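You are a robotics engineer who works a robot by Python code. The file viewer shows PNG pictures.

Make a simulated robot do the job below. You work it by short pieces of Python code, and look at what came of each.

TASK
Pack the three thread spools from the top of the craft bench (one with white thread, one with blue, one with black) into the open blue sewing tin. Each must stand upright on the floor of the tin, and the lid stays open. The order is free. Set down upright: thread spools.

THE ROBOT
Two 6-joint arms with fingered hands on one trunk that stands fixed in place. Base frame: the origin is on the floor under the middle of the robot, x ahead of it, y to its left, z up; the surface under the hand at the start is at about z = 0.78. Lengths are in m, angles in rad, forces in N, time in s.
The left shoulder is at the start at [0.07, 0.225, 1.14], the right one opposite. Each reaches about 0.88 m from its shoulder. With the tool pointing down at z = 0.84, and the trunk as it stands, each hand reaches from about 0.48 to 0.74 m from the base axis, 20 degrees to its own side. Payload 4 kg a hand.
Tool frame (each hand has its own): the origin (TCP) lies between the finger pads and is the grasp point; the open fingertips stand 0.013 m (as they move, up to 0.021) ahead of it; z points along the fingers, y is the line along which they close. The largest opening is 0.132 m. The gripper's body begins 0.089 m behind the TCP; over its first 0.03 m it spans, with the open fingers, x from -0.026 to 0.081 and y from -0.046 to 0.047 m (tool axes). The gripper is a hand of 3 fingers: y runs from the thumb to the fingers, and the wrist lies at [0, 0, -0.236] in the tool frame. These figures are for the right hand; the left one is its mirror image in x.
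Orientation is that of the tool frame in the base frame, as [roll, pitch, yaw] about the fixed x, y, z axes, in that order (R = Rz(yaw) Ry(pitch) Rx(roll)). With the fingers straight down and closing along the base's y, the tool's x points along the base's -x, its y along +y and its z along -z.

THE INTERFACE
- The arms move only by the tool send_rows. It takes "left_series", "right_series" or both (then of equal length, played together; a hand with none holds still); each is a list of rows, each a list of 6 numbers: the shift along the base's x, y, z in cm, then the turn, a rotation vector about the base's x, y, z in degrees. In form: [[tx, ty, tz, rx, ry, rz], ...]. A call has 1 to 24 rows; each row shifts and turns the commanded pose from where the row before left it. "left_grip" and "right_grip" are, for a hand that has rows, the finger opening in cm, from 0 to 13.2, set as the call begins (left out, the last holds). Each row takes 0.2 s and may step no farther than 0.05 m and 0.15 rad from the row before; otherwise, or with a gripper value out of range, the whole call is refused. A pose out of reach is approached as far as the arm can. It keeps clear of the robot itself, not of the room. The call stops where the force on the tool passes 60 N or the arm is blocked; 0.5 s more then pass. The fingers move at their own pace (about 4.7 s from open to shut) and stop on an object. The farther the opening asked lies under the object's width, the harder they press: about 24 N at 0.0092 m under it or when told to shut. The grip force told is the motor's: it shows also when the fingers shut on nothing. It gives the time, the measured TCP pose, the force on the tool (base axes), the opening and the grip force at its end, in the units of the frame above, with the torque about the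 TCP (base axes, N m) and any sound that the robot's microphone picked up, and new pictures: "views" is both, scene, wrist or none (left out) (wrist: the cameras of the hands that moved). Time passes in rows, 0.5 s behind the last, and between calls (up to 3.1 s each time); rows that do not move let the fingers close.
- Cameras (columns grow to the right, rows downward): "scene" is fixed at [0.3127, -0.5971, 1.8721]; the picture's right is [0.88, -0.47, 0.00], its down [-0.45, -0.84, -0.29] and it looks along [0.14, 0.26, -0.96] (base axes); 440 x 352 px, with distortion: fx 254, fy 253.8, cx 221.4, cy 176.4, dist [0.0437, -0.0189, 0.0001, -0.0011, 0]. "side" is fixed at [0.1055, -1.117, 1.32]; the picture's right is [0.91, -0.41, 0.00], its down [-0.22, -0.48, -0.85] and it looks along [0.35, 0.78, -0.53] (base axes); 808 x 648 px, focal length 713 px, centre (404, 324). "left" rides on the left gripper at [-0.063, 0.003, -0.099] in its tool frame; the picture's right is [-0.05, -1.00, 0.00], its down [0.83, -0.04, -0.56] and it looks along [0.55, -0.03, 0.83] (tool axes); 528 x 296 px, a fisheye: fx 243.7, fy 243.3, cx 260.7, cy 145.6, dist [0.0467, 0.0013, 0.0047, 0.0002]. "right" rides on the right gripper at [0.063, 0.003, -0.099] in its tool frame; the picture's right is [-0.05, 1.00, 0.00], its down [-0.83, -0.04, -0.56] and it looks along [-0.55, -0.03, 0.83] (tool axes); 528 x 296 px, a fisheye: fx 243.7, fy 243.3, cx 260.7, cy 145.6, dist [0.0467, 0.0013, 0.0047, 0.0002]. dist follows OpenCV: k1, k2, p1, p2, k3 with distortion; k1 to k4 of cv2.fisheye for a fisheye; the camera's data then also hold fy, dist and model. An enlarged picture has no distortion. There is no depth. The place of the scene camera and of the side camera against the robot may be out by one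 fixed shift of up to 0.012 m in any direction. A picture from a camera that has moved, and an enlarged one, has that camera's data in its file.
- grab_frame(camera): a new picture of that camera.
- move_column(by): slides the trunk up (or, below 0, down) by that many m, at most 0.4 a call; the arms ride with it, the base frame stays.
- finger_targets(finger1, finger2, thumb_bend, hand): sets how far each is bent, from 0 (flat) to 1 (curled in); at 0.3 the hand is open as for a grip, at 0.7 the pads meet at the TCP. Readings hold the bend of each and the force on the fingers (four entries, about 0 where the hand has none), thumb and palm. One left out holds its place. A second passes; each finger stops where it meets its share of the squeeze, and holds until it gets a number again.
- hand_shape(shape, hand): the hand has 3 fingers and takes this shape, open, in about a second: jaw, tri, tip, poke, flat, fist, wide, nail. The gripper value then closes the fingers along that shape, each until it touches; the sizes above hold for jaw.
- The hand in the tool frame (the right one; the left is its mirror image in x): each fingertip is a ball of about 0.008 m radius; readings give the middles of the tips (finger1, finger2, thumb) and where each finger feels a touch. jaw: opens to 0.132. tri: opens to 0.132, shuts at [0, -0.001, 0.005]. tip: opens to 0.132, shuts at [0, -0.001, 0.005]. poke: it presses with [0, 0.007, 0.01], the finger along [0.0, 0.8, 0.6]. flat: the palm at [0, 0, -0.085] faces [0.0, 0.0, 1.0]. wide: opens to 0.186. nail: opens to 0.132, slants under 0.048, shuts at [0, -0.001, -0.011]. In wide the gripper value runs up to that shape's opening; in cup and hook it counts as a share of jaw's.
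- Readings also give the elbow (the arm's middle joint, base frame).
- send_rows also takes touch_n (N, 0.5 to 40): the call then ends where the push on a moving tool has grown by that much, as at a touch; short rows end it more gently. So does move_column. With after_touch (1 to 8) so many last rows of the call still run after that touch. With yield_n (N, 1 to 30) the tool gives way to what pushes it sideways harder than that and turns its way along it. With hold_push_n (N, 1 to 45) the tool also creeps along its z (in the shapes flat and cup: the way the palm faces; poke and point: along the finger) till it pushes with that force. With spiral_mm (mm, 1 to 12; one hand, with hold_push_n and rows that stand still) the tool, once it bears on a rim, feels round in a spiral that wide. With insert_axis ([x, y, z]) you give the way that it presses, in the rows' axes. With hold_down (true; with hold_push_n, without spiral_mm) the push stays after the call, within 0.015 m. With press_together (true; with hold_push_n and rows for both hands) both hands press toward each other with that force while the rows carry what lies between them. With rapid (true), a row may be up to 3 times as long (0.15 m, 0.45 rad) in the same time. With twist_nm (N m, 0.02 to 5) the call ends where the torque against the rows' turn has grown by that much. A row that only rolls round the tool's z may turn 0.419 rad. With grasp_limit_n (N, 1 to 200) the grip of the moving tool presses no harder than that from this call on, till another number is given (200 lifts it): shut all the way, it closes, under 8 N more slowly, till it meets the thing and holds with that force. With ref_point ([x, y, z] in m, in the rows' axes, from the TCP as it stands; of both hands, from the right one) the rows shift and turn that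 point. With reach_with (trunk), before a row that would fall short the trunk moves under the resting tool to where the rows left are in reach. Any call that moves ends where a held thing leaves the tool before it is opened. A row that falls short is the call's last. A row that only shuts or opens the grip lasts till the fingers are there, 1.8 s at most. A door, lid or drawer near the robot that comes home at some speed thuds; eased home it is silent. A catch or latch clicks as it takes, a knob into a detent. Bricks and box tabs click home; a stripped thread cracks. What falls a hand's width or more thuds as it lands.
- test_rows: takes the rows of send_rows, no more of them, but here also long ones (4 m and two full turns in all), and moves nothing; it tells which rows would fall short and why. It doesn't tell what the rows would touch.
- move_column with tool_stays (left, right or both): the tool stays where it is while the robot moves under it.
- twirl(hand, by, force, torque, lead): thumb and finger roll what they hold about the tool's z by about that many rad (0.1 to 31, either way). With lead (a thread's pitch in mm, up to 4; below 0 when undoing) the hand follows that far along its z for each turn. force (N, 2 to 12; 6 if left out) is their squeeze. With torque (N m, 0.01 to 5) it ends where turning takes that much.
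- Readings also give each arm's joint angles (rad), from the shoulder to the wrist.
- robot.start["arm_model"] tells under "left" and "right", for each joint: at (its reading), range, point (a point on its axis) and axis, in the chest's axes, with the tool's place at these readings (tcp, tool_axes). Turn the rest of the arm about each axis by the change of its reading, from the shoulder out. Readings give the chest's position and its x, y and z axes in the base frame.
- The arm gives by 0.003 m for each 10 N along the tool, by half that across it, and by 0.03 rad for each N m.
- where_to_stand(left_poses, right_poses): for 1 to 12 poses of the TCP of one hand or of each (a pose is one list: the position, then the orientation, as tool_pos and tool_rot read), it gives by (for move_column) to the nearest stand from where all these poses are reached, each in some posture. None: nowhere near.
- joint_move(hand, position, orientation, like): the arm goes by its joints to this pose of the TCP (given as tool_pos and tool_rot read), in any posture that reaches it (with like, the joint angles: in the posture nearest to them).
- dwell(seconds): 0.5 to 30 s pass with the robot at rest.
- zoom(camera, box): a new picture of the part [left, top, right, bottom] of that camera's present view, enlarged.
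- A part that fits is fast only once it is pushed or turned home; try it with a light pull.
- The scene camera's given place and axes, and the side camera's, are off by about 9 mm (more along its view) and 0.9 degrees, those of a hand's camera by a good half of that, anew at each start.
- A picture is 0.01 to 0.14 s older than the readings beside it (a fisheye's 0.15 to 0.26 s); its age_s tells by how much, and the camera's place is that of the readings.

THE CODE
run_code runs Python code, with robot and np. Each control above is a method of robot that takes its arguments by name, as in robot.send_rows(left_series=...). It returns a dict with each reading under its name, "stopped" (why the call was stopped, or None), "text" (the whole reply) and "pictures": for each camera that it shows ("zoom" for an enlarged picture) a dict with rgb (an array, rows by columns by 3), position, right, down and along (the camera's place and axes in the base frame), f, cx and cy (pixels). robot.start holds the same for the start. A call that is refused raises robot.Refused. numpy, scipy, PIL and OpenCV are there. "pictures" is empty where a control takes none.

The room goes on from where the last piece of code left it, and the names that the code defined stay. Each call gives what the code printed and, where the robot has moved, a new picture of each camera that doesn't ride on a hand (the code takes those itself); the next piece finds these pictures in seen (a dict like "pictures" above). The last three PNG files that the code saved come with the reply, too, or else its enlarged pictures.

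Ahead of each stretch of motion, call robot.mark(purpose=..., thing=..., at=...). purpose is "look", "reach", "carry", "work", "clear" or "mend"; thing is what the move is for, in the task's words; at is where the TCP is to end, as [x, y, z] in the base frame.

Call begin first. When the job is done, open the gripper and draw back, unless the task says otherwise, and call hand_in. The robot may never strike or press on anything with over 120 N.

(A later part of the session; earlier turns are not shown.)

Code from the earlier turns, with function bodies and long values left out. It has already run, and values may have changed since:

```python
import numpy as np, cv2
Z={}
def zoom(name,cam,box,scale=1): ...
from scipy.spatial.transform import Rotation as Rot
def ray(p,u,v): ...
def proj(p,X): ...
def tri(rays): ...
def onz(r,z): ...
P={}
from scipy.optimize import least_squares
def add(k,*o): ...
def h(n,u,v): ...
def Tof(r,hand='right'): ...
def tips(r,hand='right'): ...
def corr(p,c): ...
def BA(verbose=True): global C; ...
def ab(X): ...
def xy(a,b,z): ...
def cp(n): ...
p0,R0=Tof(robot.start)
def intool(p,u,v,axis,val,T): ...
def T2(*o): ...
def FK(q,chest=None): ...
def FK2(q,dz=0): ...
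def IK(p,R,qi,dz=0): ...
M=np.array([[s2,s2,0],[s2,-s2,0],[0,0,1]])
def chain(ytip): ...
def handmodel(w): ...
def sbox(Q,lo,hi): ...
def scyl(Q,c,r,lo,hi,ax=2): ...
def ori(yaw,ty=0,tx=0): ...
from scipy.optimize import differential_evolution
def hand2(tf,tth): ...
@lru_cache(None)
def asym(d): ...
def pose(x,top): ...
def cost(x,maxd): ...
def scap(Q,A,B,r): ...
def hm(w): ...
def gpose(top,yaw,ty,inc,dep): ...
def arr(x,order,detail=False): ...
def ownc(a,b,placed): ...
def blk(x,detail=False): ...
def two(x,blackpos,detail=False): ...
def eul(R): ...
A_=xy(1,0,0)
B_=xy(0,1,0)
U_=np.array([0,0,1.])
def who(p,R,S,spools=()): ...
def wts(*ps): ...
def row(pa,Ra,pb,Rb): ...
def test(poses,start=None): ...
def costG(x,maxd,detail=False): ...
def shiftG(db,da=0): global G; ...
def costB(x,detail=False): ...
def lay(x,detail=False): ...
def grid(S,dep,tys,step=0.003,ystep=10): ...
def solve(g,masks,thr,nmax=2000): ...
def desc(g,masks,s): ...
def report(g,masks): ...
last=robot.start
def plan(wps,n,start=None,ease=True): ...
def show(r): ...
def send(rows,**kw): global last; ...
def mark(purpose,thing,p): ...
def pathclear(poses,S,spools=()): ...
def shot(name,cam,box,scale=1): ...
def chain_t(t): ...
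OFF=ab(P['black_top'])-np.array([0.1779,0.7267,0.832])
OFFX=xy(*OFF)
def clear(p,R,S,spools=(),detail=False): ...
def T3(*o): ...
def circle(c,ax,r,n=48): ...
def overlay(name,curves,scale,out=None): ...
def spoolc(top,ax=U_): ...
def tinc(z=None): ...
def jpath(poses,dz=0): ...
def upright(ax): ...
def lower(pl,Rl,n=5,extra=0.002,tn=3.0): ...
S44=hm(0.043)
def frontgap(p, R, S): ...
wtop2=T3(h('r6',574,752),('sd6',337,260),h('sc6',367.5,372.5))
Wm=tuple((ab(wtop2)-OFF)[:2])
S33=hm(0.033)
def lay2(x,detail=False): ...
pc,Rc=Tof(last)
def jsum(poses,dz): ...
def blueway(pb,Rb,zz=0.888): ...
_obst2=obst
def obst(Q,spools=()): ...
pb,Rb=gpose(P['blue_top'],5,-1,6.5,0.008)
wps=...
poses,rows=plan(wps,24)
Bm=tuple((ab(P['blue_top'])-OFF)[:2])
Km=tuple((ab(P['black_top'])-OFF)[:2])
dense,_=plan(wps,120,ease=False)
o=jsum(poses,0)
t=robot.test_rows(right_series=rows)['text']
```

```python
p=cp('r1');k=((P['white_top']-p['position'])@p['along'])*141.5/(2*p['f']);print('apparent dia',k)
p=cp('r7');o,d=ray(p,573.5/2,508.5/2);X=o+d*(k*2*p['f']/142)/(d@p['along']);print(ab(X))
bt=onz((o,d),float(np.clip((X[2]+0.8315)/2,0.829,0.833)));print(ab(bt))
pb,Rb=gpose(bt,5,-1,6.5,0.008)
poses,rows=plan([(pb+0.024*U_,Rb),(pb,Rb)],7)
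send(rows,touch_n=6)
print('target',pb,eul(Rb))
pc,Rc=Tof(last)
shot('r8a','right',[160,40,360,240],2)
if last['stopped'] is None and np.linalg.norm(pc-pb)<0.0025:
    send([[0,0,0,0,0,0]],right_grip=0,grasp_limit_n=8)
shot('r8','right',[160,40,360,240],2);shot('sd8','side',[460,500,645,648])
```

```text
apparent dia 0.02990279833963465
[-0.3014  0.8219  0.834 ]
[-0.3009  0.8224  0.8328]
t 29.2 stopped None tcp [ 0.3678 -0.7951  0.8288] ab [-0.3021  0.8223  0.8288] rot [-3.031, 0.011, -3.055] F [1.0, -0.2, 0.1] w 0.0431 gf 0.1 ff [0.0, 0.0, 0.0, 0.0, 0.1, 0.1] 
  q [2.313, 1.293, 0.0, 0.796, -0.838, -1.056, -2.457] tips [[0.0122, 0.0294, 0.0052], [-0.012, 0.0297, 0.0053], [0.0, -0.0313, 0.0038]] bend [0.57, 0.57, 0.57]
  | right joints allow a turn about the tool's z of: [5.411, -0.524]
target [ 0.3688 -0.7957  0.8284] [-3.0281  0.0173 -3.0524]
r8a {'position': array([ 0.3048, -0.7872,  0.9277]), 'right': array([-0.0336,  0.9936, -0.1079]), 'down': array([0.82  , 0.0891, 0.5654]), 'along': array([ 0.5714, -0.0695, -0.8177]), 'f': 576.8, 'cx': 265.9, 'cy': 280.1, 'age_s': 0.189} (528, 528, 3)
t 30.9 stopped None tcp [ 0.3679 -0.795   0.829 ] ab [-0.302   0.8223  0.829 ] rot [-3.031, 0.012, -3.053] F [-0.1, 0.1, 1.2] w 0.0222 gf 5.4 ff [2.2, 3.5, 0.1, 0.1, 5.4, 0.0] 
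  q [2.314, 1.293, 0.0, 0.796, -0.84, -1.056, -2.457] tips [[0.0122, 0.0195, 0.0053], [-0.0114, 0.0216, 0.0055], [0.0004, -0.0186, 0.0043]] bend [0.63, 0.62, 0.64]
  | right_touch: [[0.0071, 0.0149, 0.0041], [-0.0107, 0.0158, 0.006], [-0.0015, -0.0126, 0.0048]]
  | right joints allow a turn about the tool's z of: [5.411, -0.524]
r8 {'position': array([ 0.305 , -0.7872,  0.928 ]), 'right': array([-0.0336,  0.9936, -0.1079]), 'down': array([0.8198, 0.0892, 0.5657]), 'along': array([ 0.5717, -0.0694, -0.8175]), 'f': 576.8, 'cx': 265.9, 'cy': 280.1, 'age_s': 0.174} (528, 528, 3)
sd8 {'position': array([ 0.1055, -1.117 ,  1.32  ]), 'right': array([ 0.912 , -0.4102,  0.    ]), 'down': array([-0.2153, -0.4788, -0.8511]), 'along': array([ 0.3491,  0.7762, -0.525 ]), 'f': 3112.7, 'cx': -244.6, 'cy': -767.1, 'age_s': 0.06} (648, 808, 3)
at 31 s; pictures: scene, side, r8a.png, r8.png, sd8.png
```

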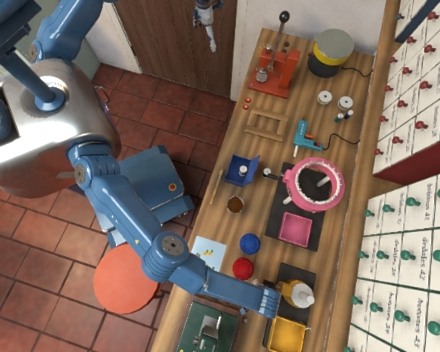

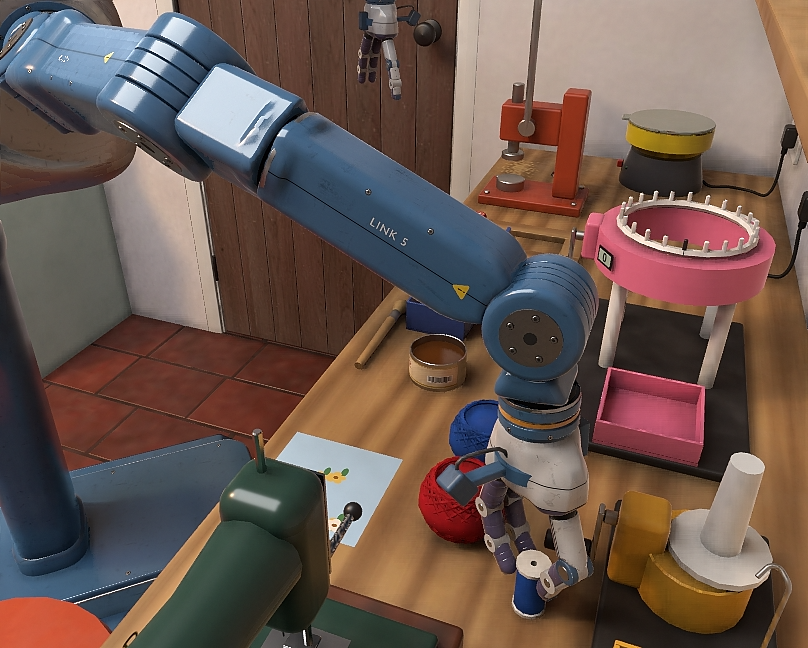

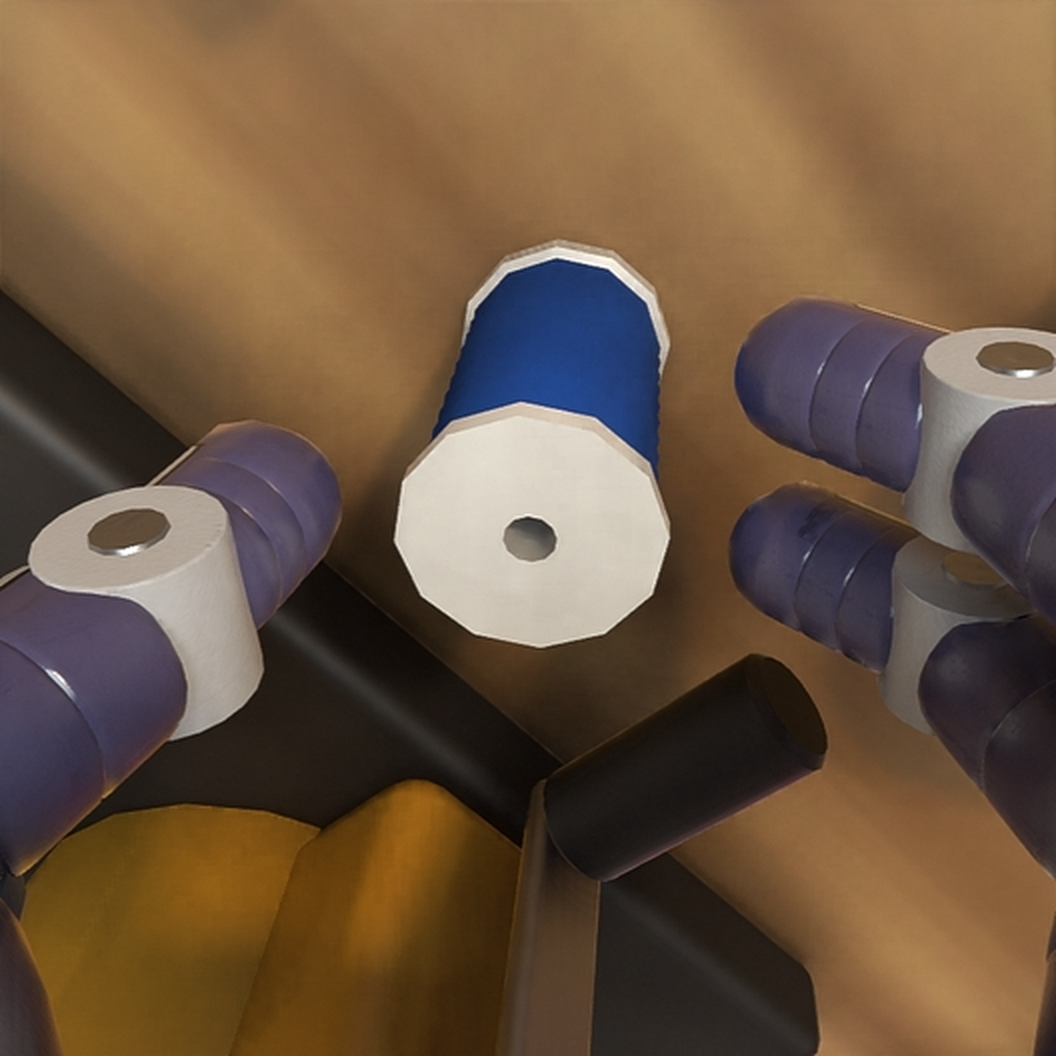

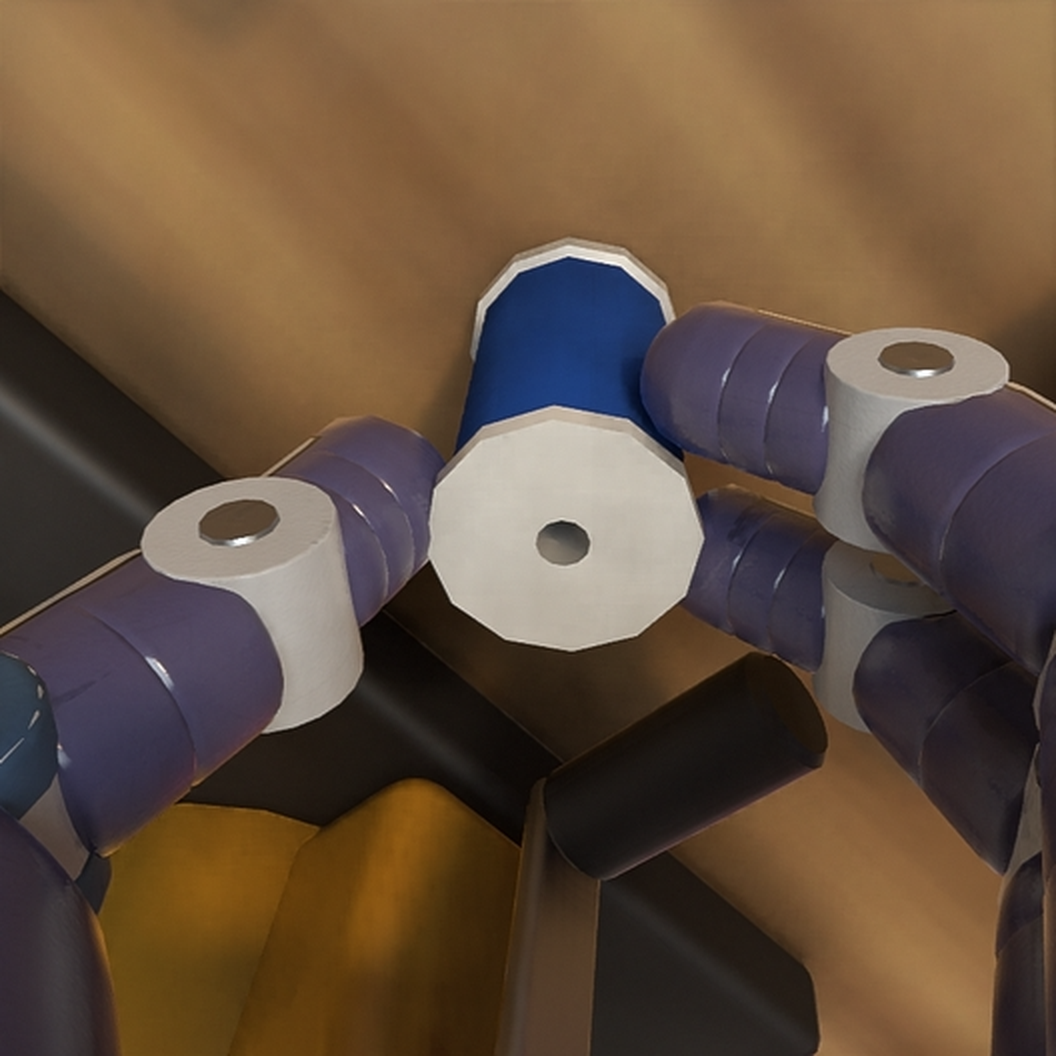

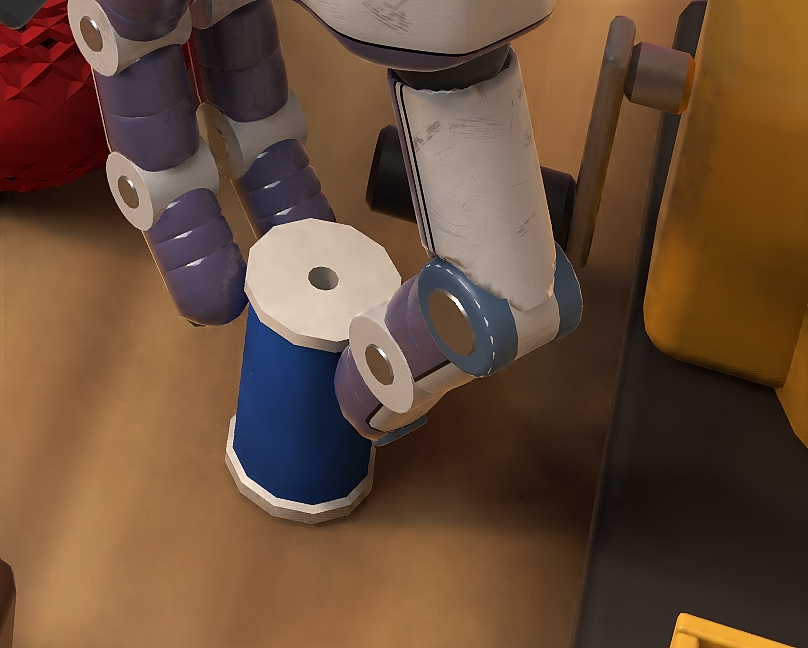

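```python
pc,Rc=Tof(last)
top=onz(ray(cp('r8'),562.5/2,542.5/2),0.8335);inh=Rc.T@(top-pc);print(inh)
ax=U_+0.035*np.array([-0.03,1,0]);ax/=np.linalg.norm(ax);axh=Rc.T@ax
def held(): return np.vstack([hm(0.024)]+[np.append(inh-axh*t,0.015) for t in (0.01,0.025,0.04)]+[np.append(X,0.001) for X in circle(inh-0.051*axh,axh,0.014,13)])
Rl=upright(ax)@Rc
tgtB=xy(0.1265,0.609,0.8345)+OFFX;pl=tgtB-Rl@inh
print(clear(pl,Rl,S33,[Wm],True))
wps=[(pc+0.045*U_-0.002*B_,Rc),(pc+0.066*U_+0.035*A_-0.007*B_,Rc),(xy(-0.17,0.808,0.897),Rc),(xy(-0.06,0.775,0.897),Rl),(xy(0.02,0.655,0.897),Rl),(pl+0.066*U_-0.04*A_-0.002*B_,Rl),(pl+0.057*U_,Rl)]
poses,rows=plan(wps,24);dense,_=plan(wps,120,ease=False)
pcl=pathclear(dense[2:],held(),[Wm,Km]);print(pcl);o=jsum(poses,0);print(o.max(0))
t=robot.test_rows(right_series=rows)['text'];print(t)
assert t.startswith('every row') and min(pcl.values())>5 and o[:,0].max()<2.93
mark('carry','blue thread spool',pl)
send(rows)
print('target',pl+0.057*U_,eul(Rl))
pc,Rc=Tof(last)
shot('r9','right',[150,0,380,230],2);shot('sd9','side',[385,215,545,343]);shot('sc9','scene',[200,135,280,199],2)
for n,k in (('r9',2),('sd9',1),('sc9',2)): overlay(n,spoolc(pc+Rc@inh,Rc@axh)+tinc()+spoolc(wtop2),k,n)
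```

```text
[-0.0024  0.0016 -0.0047]
{'wall': 2.5, 'lid': 5.3, 'crank': 80.6, 'mill': 132.1, 'table': 34.9, 'can': 56.0, 'sp0': 6.6, 'brush': 39.6, 'winder': 374.3, 'yarn': 198.0, 'sewing': 425.7}
{'wall': 18.7, 'lid': 21.8, 'crank': 86.6, 'mill': 50.9, 'table': 14.6, 'can': 23.0, 'sp0': 8.1, 'sp1': 98.6, 'brush': 67.2, 'winder': 20.2, 'yarn': 20.8, 'sewing': 51.9}
[ 2.8323  0.6126  0.     -1.2684]
every row is in reach
right fingertips at the last pose, as now bent (base frame): [[0.503, -0.329, 0.88], [0.527, -0.325, 0.881], [0.519, -0.366, 0.885]]
t 36.8 stopped None tcp [ 0.5169 -0.3481  0.8884] ab [0.1194 0.6116 0.8884] rot [-3.049, 0.022, -3.049] F [-0.3, 0.3, -1.2] w 0.0214 gf 7.6 ff [3.4, 5.0, 0.1, 0.0, 7.5, 0.1] 
  q [2.515, 0.401, 0.0, 1.864, -0.686, -0.654, -1.356] tips [[0.0115, 0.0195, 0.0047], [-0.0129, 0.0222, 0.006], [0.0004, -0.0186, 0.0043]] bend [0.63, 0.62, 0.64]
  | right_touch: [[0.0071, 0.0151, 0.0051], [-0.0101, 0.016, 0.0064], [-0.0019, -0.0117, 0.0033]]
  | right joints allow a turn about the tool's z of: [4.363, -1.571]
target [ 0.5152 -0.3472  0.8875] [-3.0659  0.014  -3.0535]
r9 {'position': array([ 0.4507, -0.3419,  0.9855]), 'right': array([-0.0377,  0.9953, -0.0899]), 'down': array([0.8146, 0.0827, 0.5742]), 'along': array([ 0.5789, -0.0516, -0.8138]), 'f': 464.8, 'cx': 252.3, 'cy': 342.1, 'age_s': 0.192} (528, 528, 3)
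sd9 {'position': array([ 0.1055, -1.117 ,  1.32  ]), 'right': array([ 0.912 , -0.4102,  0.    ]), 'down': array([-0.2153, -0.4788, -0.8511]), 'along': array([ 0.3491,  0.7762, -0.525 ]), 'f': 3599.1, 'cx': 95.9, 'cy': 551.2, 'age_s': 0.112} (648, 808, 3)
sc9 {'position': array([ 0.3127, -0.5971,  1.8721]), 'right': array([ 0.8802, -0.4746,  0.    ]), 'down': array([-0.4537, -0.8414, -0.2937]), 'along': array([ 0.1394,  0.2586, -0.9559]), 'f': 1393.0, 'cx': 118.3, 'cy': 226.6, 'age_s': 0.106} (351, 440, 3)
at 37 s; pictures: scene, side, r9.png, sd9.png, sc9.png
```

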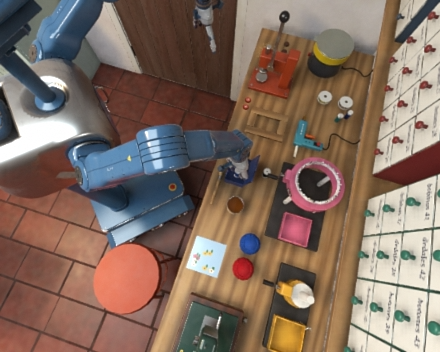

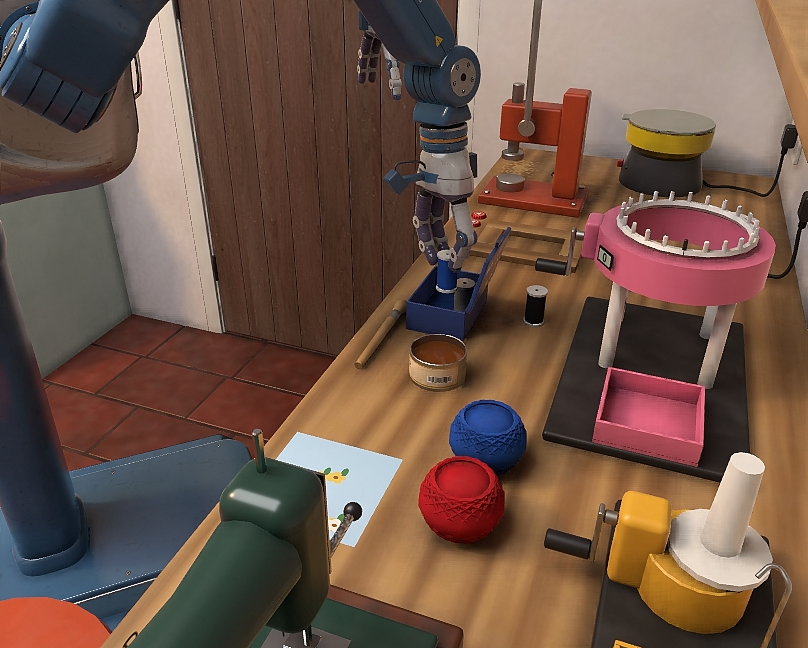

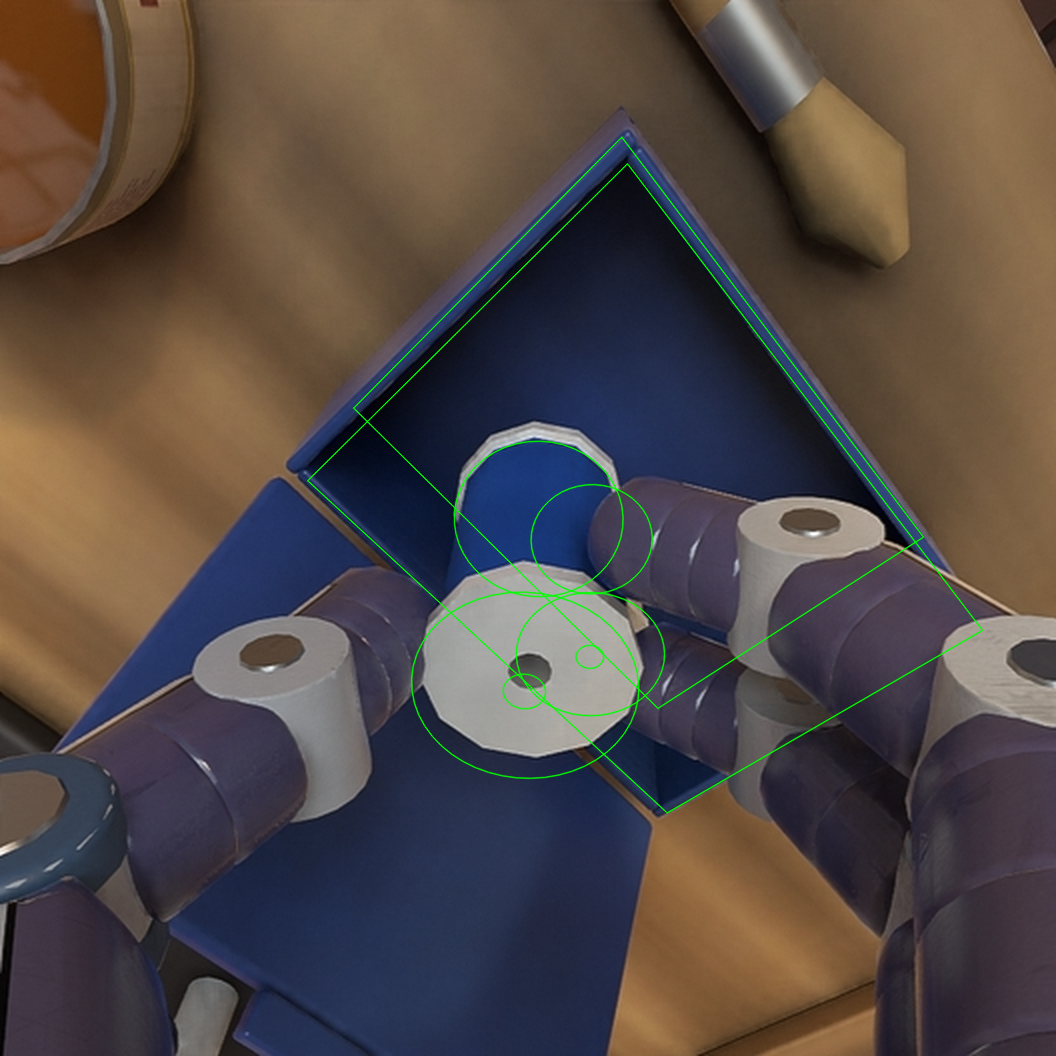

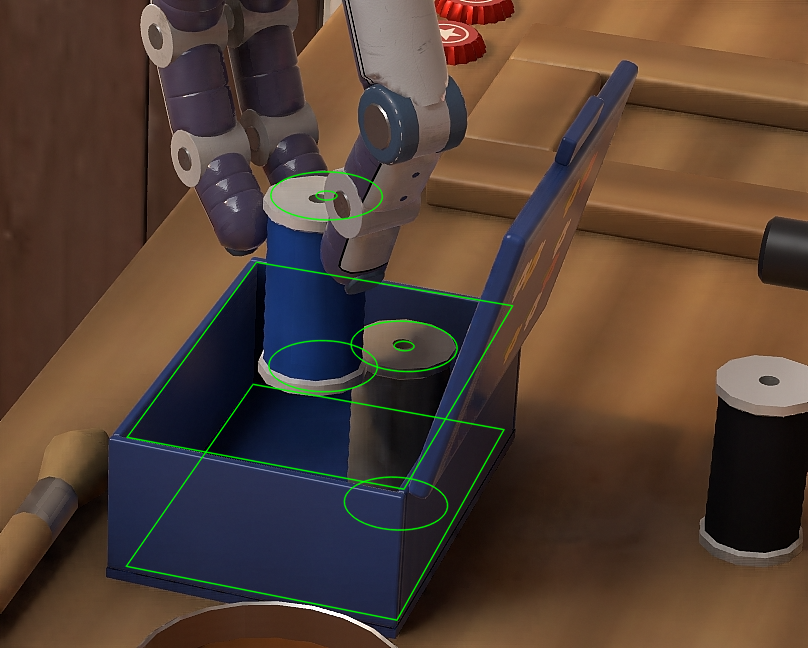

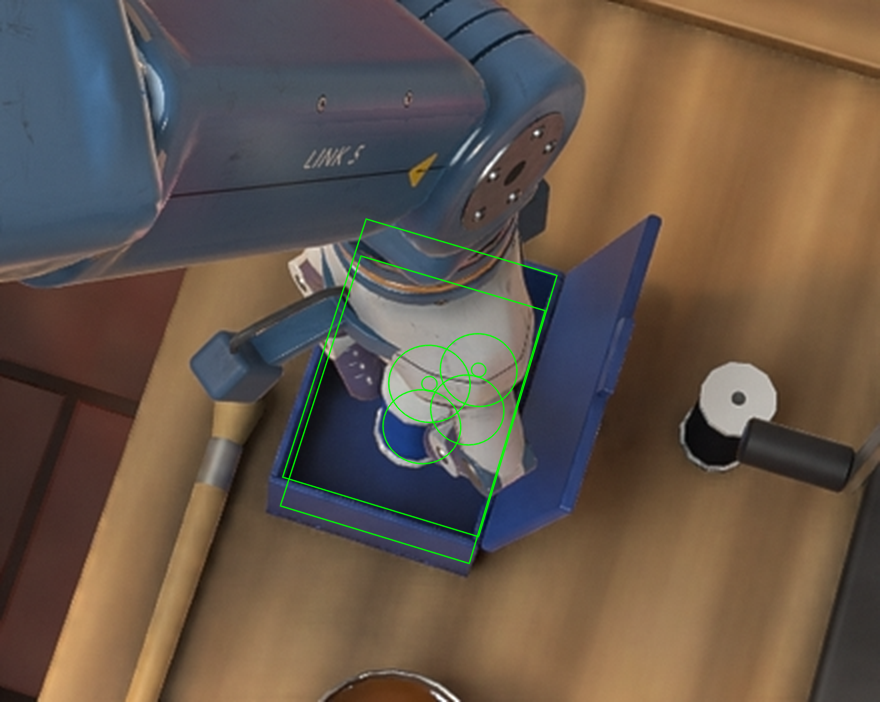

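```python
top=T3(h('r9',530,670),('sd9',322,198))
def fitaxis(top,pts):
    def f(x):
        a=np.array([x[0],x[1],1.]);a/=np.linalg.norm(a);c=top-0.0515*a;r=[]
        for n,u,v in pts:
            o,d=ray(cp(n),u,v);X=o+d*((c-o)@a)/(d@a);r.append(np.linalg.norm(X-c)-0.0148)
        return np.array(r)*1000
    s=least_squares(f,[0,0]);a=np.array([*s.x,1]);print('   axis',a,'res',np.round(s.fun,1));return a/np.linalg.norm(a)
ax=fitaxis(top,[h('r9',535,421),h('r9',462,468),h('r9',607,460),('sd9',259,371),('sd9',310,394),('sd9',275,387),h('sc9',374,428),h('sc9',410,467)])
def campose(n):
    # tool pose as given by the hand camera's data
    p=Z[n];s=Z['r0'];A=np.array([p['right'],p['down'],p['along']]).T;A0=np.array([s['right'],s['down'],s['along']]).T
    R=Rot.from_matrix(A@A0.T@R0).as_matrix();return p['position']-R@R0.T@(s['position']-p0),R
pk,Rk=campose('r9');print(pk,eul(Rk),pc,eul(Rc))
print('in hand',Rc.T@(top-pc),Rk.T@(top-pk),Rc.T@ax,axh)
p=cp('r9');print('corners',[ab(onz(ray(p,u/2,v/2),0.8248))-OFF for u,v in [(629,128),(287,466),(660,818)]])
print(T2(h('r9',629,128),('sd9',109,436)),T2(h('r9',287,466),('sd9',405,494)),OFF)
print([proj(cp('sd9'),t) for t in tips(last)])
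```

```text
tri [0.1217 0.6101 0.8916] [0.8 0.8]
   axis [0.0252 0.0286 1.    ] res [ 0.1 -0.1 -0.6 -0.2 -0.4  0.   0.6  0. ]
[ 0.5163 -0.3474  0.8874] [-3.0489  0.0231 -3.0521] [ 0.5169 -0.3481  0.8884] [-3.049  0.022 -3.049]
in hand [-0.0008  0.0024 -0.0035] [-0.0014  0.0015 -0.0044] [-0.0497 -0.0663 -0.9966] [-0.014  -0.0756 -0.997 ]
corners [array([0.0921, 0.5622, 0.8242]), array([0.091 , 0.6461, 0.8242]), array([0.2096, 0.6478, 0.8242])]
(array([0.0871, 0.5628, 0.8272]), array([0.0003, 0.0003])) (array([0.0866, 0.6468, 0.8262]), array([0.0006, 0.0006])) [-0.0046  0.0008  0.0006]
[array([248.7236, 219.4679]), array([318.8351, 199.6044]), array([359.4084, 251.6287])]
at 37 s; pictures: none, as the robot has not moved
```

```python
inh=np.array([-0.0011,0.0018,-0.004]);axh=Rc.T@ax
Ru=upright(U_+0.85*(ax-U_))@Rc
def fit2(x,detail=False):
    R=Rot.from_euler('z',x[2],degrees=True).as_matrix()@Ru;p=xy(x[0],x[1],0.834)+OFFX-R@inh
    p2,R2=gpose(xy(x[3],x[4],0.834)+OFFX,x[5],-3,4,0.008)
    c=[min(clear(p,R,S33,[Wm]),ownc(x[0],x[1],[Wm])),min(clear(p2,R2,S33,[Wm,x[:2]]),ownc(x[3],x[4],[Wm,x[:2]]))]
    if detail: print(x,c,clear(p,R,S33,[Wm],True));return p,R
    return -min(c)-0.1*sum(c)
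s_=differential_evolution(fit2,[(.12,.135),(.6,.615),(-5,5),(.155,.18),(.58,.60),(-85,-50)],seed=0,maxiter=80,popsize=10,polish=False,recombination=0.9,tol=1e-3)
pl,Rl=fit2(s_.x,True)
bias=pc-(top-Rc@inh);print('bias',bias)
pl=pl+bias
poses,rows=plan([(pl+0.047*U_,Rl),(pl+0.003*U_,Rl)],11,ease=False)
rows+=[[0,0,-0.1,0,0,0]]*4
send(rows,touch_n=3)
print('target',pl,eul(Rl))
pc,Rc=Tof(last)
shot('r10','right',[150,0,380,230],2);shot('sd10','side',[385,225,545,353]);shot('sc10','scene',[200,135,280,199],2)
```

```text
[  0.1279   0.6087  -0.0224   0.162    0.5884 -62.5061] [np.float64(0.004793195444629583), 0.0056116770155585916] {'wall': 4.8, 'lid': 4.8, 'crank': 80.0, 'mill': 132.9, 'table': 34.8, 'can': 57.9, 'sp0': 5.1, 'brush': 40.2, 'winder': 375.3, 'yarn': 199.0, 'sewing': 424.6}
bias [ 0.0003 -0.0005  0.0006]
t 40.7 stopped stopped in row 15 (right hand): the force on the tool changed by as much as was asked; the commanded pose now lies on the row's line, as far along as the tool got tcp [ 0.5157 -0.3449  0.8308] ab [0.1208 0.6085 0.8308] rot [-3.075, 0.044, -3.051] F [0.9, -0.1, 0.8] w 0.0204 gf 8.0 ff [2.6, 5.6, 0.1, 0.1, 7.5, 0.0] 
  q [2.379, 0.415, 0.0, 1.85, -0.737, -0.511, -1.314] tips [[0.0115, 0.0195, 0.0047], [-0.012, 0.0215, 0.0055], [0.0003, -0.0186, 0.0052]] bend [0.64, 0.62, 0.65]
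  | right_touch: [[0.0074, 0.0151, 0.0057], [-0.0094, 0.0163, 0.0064], [-0.0024, -0.0118, 0.0028]]
  | right joints allow a turn about the tool's z of: [4.363, -1.571]
  | stopped in row 15 (right hand): the force on the tool changed by as much as was asked; the commanded pose now lies on the row's line, as far along as the tool got
target [ 0.5177 -0.3465  0.8313] [-3.0712  0.0455 -3.0501]
r10 {'position': array([ 0.4499, -0.3422,  0.9281]), 'right': array([-0.0353,  0.9973, -0.0635]), 'down': array([0.8021, 0.0662, 0.5934]), 'along': array([ 0.5961, -0.0299, -0.8024]), 'f': 464.8, 'cx': 252.3, 'cy': 342.1, 'age_s': 0.195} (528, 528, 3)
sd10 {'position': array([ 0.1055, -1.117 ,  1.32  ]), 'right': array([ 0.912 , -0.4102,  0.    ]), 'down': array([-0.2153, -0.4788, -0.8511]), 'along': array([ 0.3491,  0.7762, -0.525 ]), 'f': 3599.1, 'cx': 95.9, 'cy': 500.8, 'age_s': 0.047} (648, 808, 3)
sc10 {'position': array([ 0.3127, -0.5971,  1.8721]), 'right': array([ 0.8802, -0.4746,  0.    ]), 'down': array([-0.4537, -0.8414, -0.2937]), 'along': array([ 0.1394,  0.2586, -0.9559]), 'f': 1393.0, 'cx': 118.3, 'cy': 226.6, 'age_s': 0.108} (351, 440, 3)
at 41 s; pictures: scene, side, r10.png, sd10.png, sc10.png
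```

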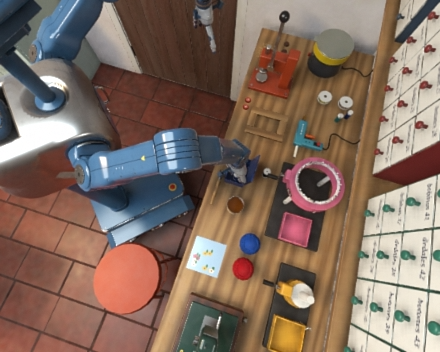

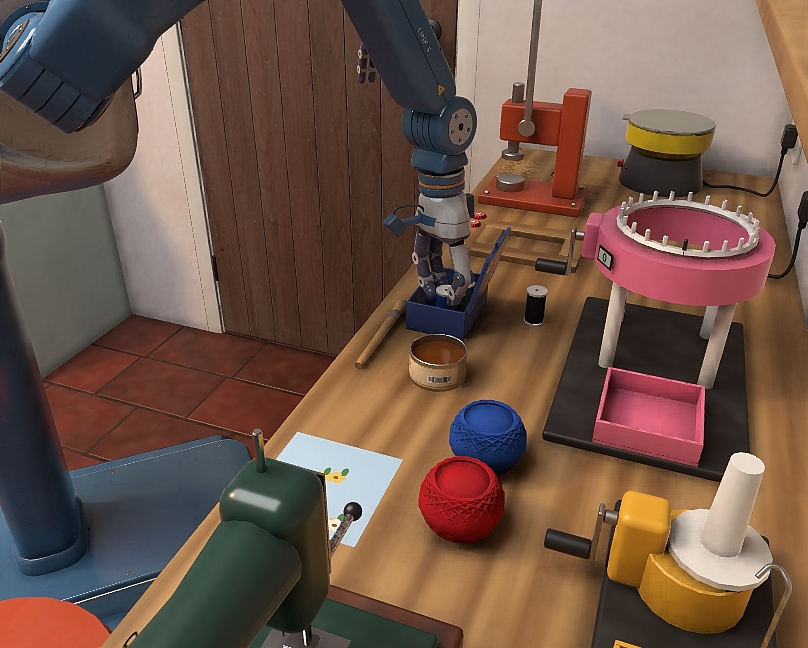

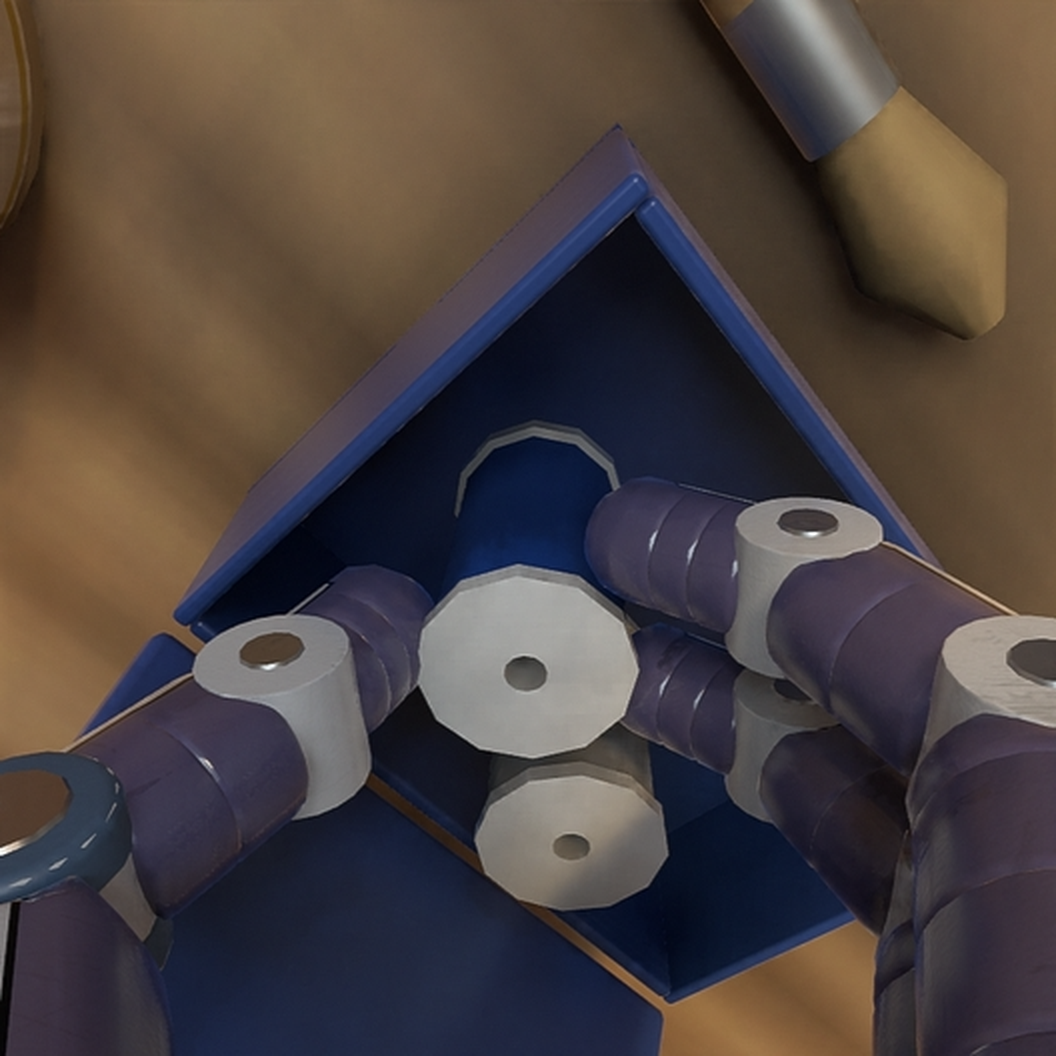

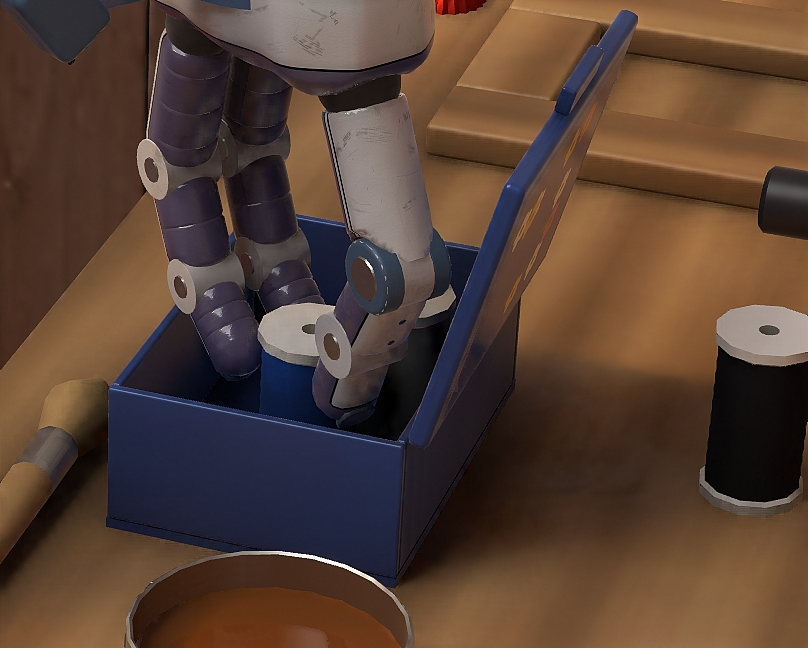

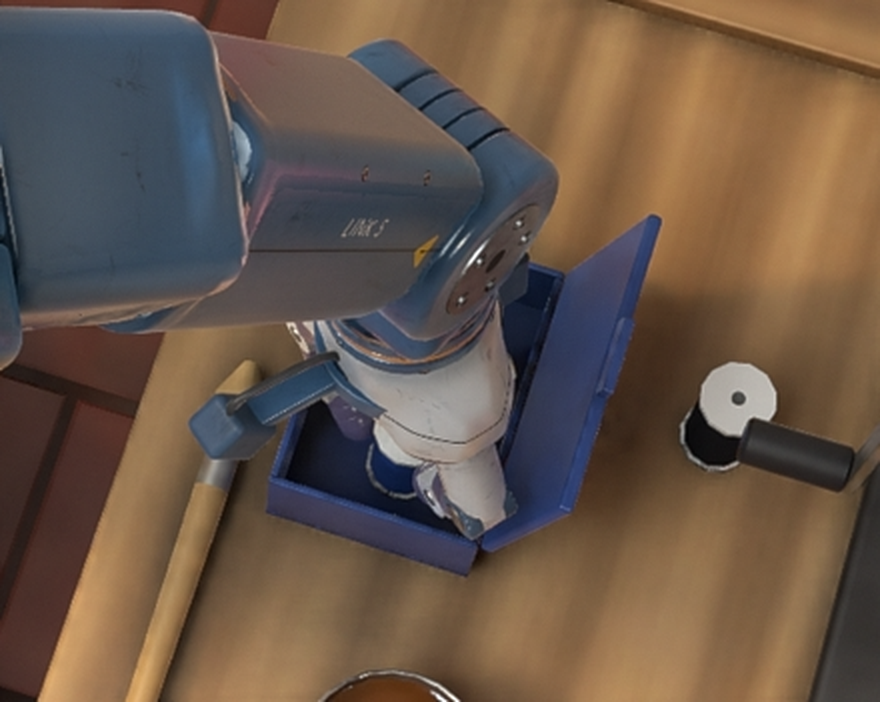

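```python
print(clear(pc,Rc,S33,[Wm],True))
mark('clear','blue thread spool',pc+0.03*U_)
send([[0,0,0,0,0,0]],right_grip=3.4)
pc,Rc=Tof(last)
shot('r11','right',[150,0,380,230],2);shot('sd11','side',[385,225,545,353])
S38=hm(0.038)
def costK(x,detail=False):
    p,R=gpose(P['black_top'],x[0],x[1],x[2],0.008)
    if detail:
        print(np.round(x,1))
        for hh in (0,0.02,0.04,0.06,0.08,0.1): print('  ',hh,{k:v for k,v in clear(p+hh*U_,R,S38,detail=True).items() if v<30})
    return -min(clear(p+hh*U_,R,S38) for hh in (0,0.01,0.02,0.03,0.04,0.05,0.06,0.07,0.08))
for ib in (0.1,4):
    s=differential_evolution(costK,[(-110,-50),(-8,8),(-ib,ib)],seed=1,maxiter=25,popsize=8,polish=False,recombination=0.9);costK(s.x,True)
```

```text
{'wall': 3.5, 'lid': 6.7, 'crank': 81.9, 'mill': 134.5, 'table': 35.0, 'can': 57.5, 'sp0': 7.1, 'brush': 38.8, 'winder': 375.7, 'yarn': 199.2, 'sewing': 424.2}
t 41.7 stopped None tcp [ 0.5157 -0.3449  0.8306] ab [0.1208 0.6085 0.8306] rot [-3.076, 0.044, -3.053] F [-0.7, -0.3, 0.6] w 0.0347 gf 0.0 ff [0.0, 0.0, 0.0, 0.0, 0.0, 0.0] 
  q [2.377, 0.415, 0.0, 1.85, -0.737, -0.511, -1.314] tips [[0.012, 0.0253, 0.0044], [-0.0124, 0.0258, 0.0054], [-0.0008, -0.0263, 0.0039]] bend [0.6, 0.59, 0.6]
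  | right joints allow a turn about the tool's z of: [4.363, -1.571]
r11 {'position': array([ 0.4499, -0.3422,  0.9279]), 'right': array([-0.0353,  0.9973, -0.0634]), 'down': array([0.8022, 0.0661, 0.5933]), 'along': array([ 0.5959, -0.0299, -0.8025]), 'f': 464.8, 'cx': 252.3, 'cy': 342.1, 'age_s': 0.179} (528, 528, 3)
sd11 {'position': array([ 0.1055, -1.117 ,  1.32  ]), 'right': array([ 0.912 , -0.4102,  0.    ]), 'down': array([-0.2153, -0.4788, -0.8511]), 'along': array([ 0.3491,  0.7762, -0.525 ]), 'f': 3599.1, 'cx': 95.9, 'cy': 500.8, 'age_s': 0.099} (648, 808, 3)
[-76.2  -2.4   0.1]
   0 {'lid': 6.0, 'crank': 6.0, 'mill': 17.3}
   0.02 {'lid': 12.4, 'crank': 9.0, 'mill': 17.3}
   0.04 {'lid': 10.8, 'crank': 10.5, 'mill': 19.9}
   0.06 {'lid': 15.6, 'crank': 6.3}
   0.08 {'lid': 20.4, 'crank': 8.1}
   0.1 {'lid': 28.7, 'crank': 21.2}
[-79.7  -3.2   3.9]
   0 {'lid': 7.7, 'crank': 7.7, 'mill': 15.9}
   0.02 {'lid': 10.8, 'crank': 10.4, 'mill': 15.9}
   0.04 {'lid': 10.1, 'crank': 11.9, 'mill': 18.2}
   0.06 {'lid': 14.6, 'crank': 7.8}
   0.08 {'lid': 19.5, 'crank': 10.0}
   0.1 {'lid': 27.9, 'crank': 23.0}
at 42 s; pictures: scene, side, r11.png, sd11.png
```

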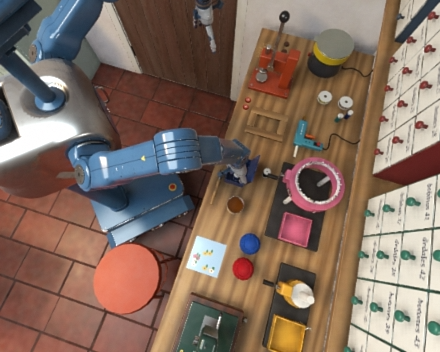

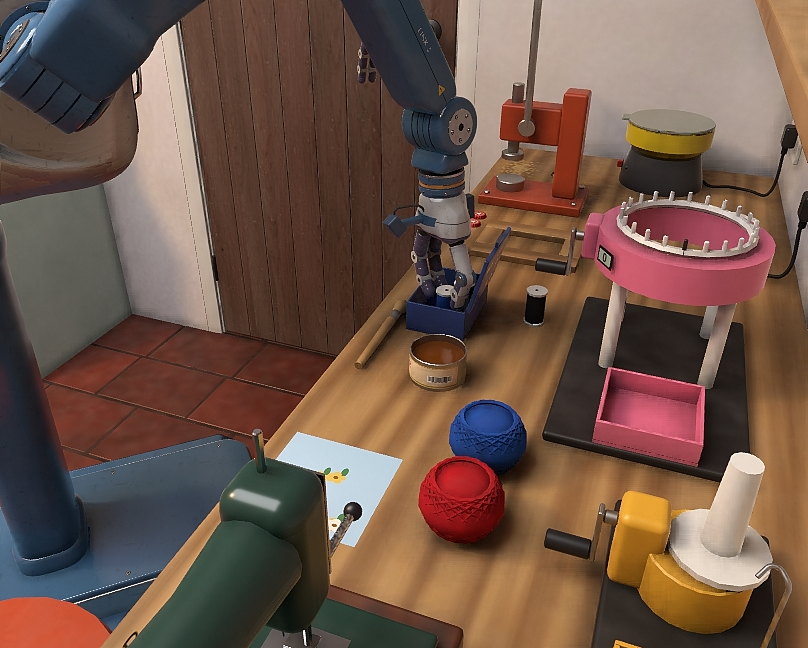

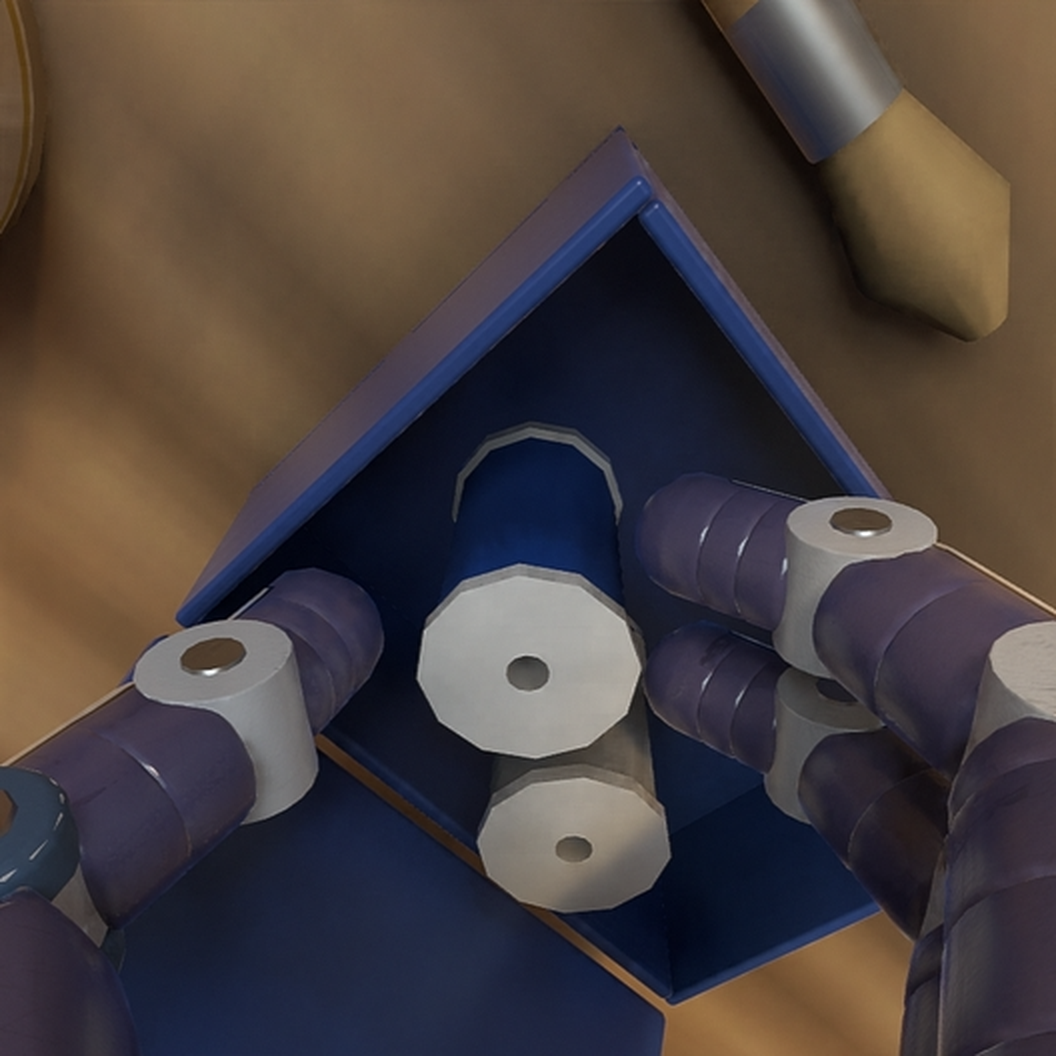

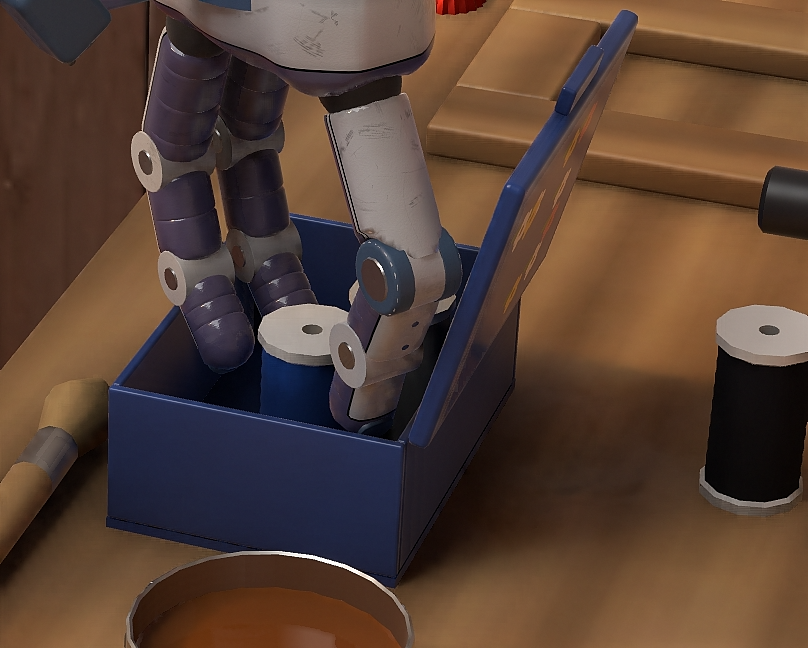

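```python
Bm=tuple((ab(T3(h('r11',528,673),('sd11',313,329)))-OFF)[:2])
KG=(-78,-3,2.5,0.008)
pk_,Rk_=gpose(P['black_top'],*KG)
wps=[(pc+0.028*U_,Rc),(xy(0.135,0.612,0.905),ori(-20,-3,3)),(xy(0.158,0.655,0.952),ori(-52,-3,2.5)),(pk_+0.122*U_-0.02*B_+0.002*A_,ori(-74,-3,2.5)),(pk_+0.097*U_+0.002*A_,Rk_)]
poses,rows=plan(wps,21);dense,_=plan(wps,120,ease=False)
pcl=pathclear(dense[8:],hm(0.035),[Wm,Bm,Km]);print(pcl);o=jsum(poses,0);print(o.max(0),np.abs(rows).max(0))
t=robot.test_rows(right_series=rows+[[0,0,-4.8,0,0,0]]*2)['text'];print(t)
assert t.startswith('every row') and min(pcl.values())>5 and o[:,0].max()<2.93
mark('reach','black thread spool',pk_)
send(rows)
print('target',wps[-1][0],eul(Rk_))
pc,Rc=Tof(last)
shot('r12','right',[140,10,390,260],2);shot('sd12','side',[420,160,630,328]);shot('sc12','scene',[220,130,310,202],2)
```

```text
tri [0.1239 0.6094 0.835 ] [0. 0.]
{'wall': 25.0, 'lid': 14.3, 'crank': 20.4, 'mill': 37.7, 'table': 66.2, 'can': 71.5, 'sp0': 17.6, 'sp1': 14.8, 'sp2': 76.3, 'brush': 61.4, 'winder': 381.3, 'yarn': 207.7, 'sewing': 432.1}
[ 2.5402  0.5735  0.     -0.3307] [1.2512 0.7306 1.3712 0.2149 0.1708 7.4691]
every row is in reach
right fingertips at the last pose, as now bent (base frame): [[0.66, -0.375, 0.822], [0.667, -0.398, 0.824], [0.613, -0.397, 0.827]]
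t 46.9 stopped None tcp [ 0.6386 -0.3917  0.9235] ab [0.1746 0.7285 0.9235] rot [-3.094, 0.052, 1.788] F [-0.2, 0.6, 0.5] w 0.0344 gf 0.0 ff [0.1, 0.1, 0.0, 0.0, 0.1, 0.1] 
  q [2.201, 0.314, 0.0, 1.107, -0.281, -1.087, -0.337] tips [[0.012, 0.0253, 0.0044], [-0.012, 0.0251, 0.0041], [-0.0008, -0.0263, 0.0039]] bend [0.6, 0.6, 0.59]
  | right joints allow a turn about the tool's z of: [3.316, -2.618]
target [ 0.6366 -0.3906  0.9255] [-3.0979  0.0523  1.7825]
r12 {'position': array([ 0.6322, -0.3233,  1.0209]), 'right': array([ 0.9859,  0.1613, -0.0453]), 'down': array([ 0.1559, -0.7846,  0.6   ]), 'along': array([ 0.0613, -0.5986, -0.7987]), 'f': 428.7, 'cx': 253.1, 'cy': 290.1, 'age_s': 0.19} (528, 528, 3)
sd12 {'position': array([ 0.1055, -1.117 ,  1.32  ]), 'right': array([ 0.912 , -0.4102,  0.    ]), 'down': array([-0.2153, -0.4788, -0.8511]), 'along': array([ 0.3491,  0.7762, -0.525 ]), 'f': 2742.1, 'cx': -61.6, 'cy': 631.8, 'age_s': 0.076} (648, 808, 3)
sc12 {'position': array([ 0.3127, -0.5971,  1.8721]), 'right': array([ 0.8802, -0.4746,  0.    ]), 'down': array([-0.4537, -0.8414, -0.2937]), 'along': array([ 0.1394,  0.2586, -0.9559]), 'f': 1237.0, 'cx': 8.5, 'cy': 225.9, 'age_s': 0.07} (351, 440, 3)
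at 47 s; pictures: scene, side, r12.png, sd12.png, sc12.png
```

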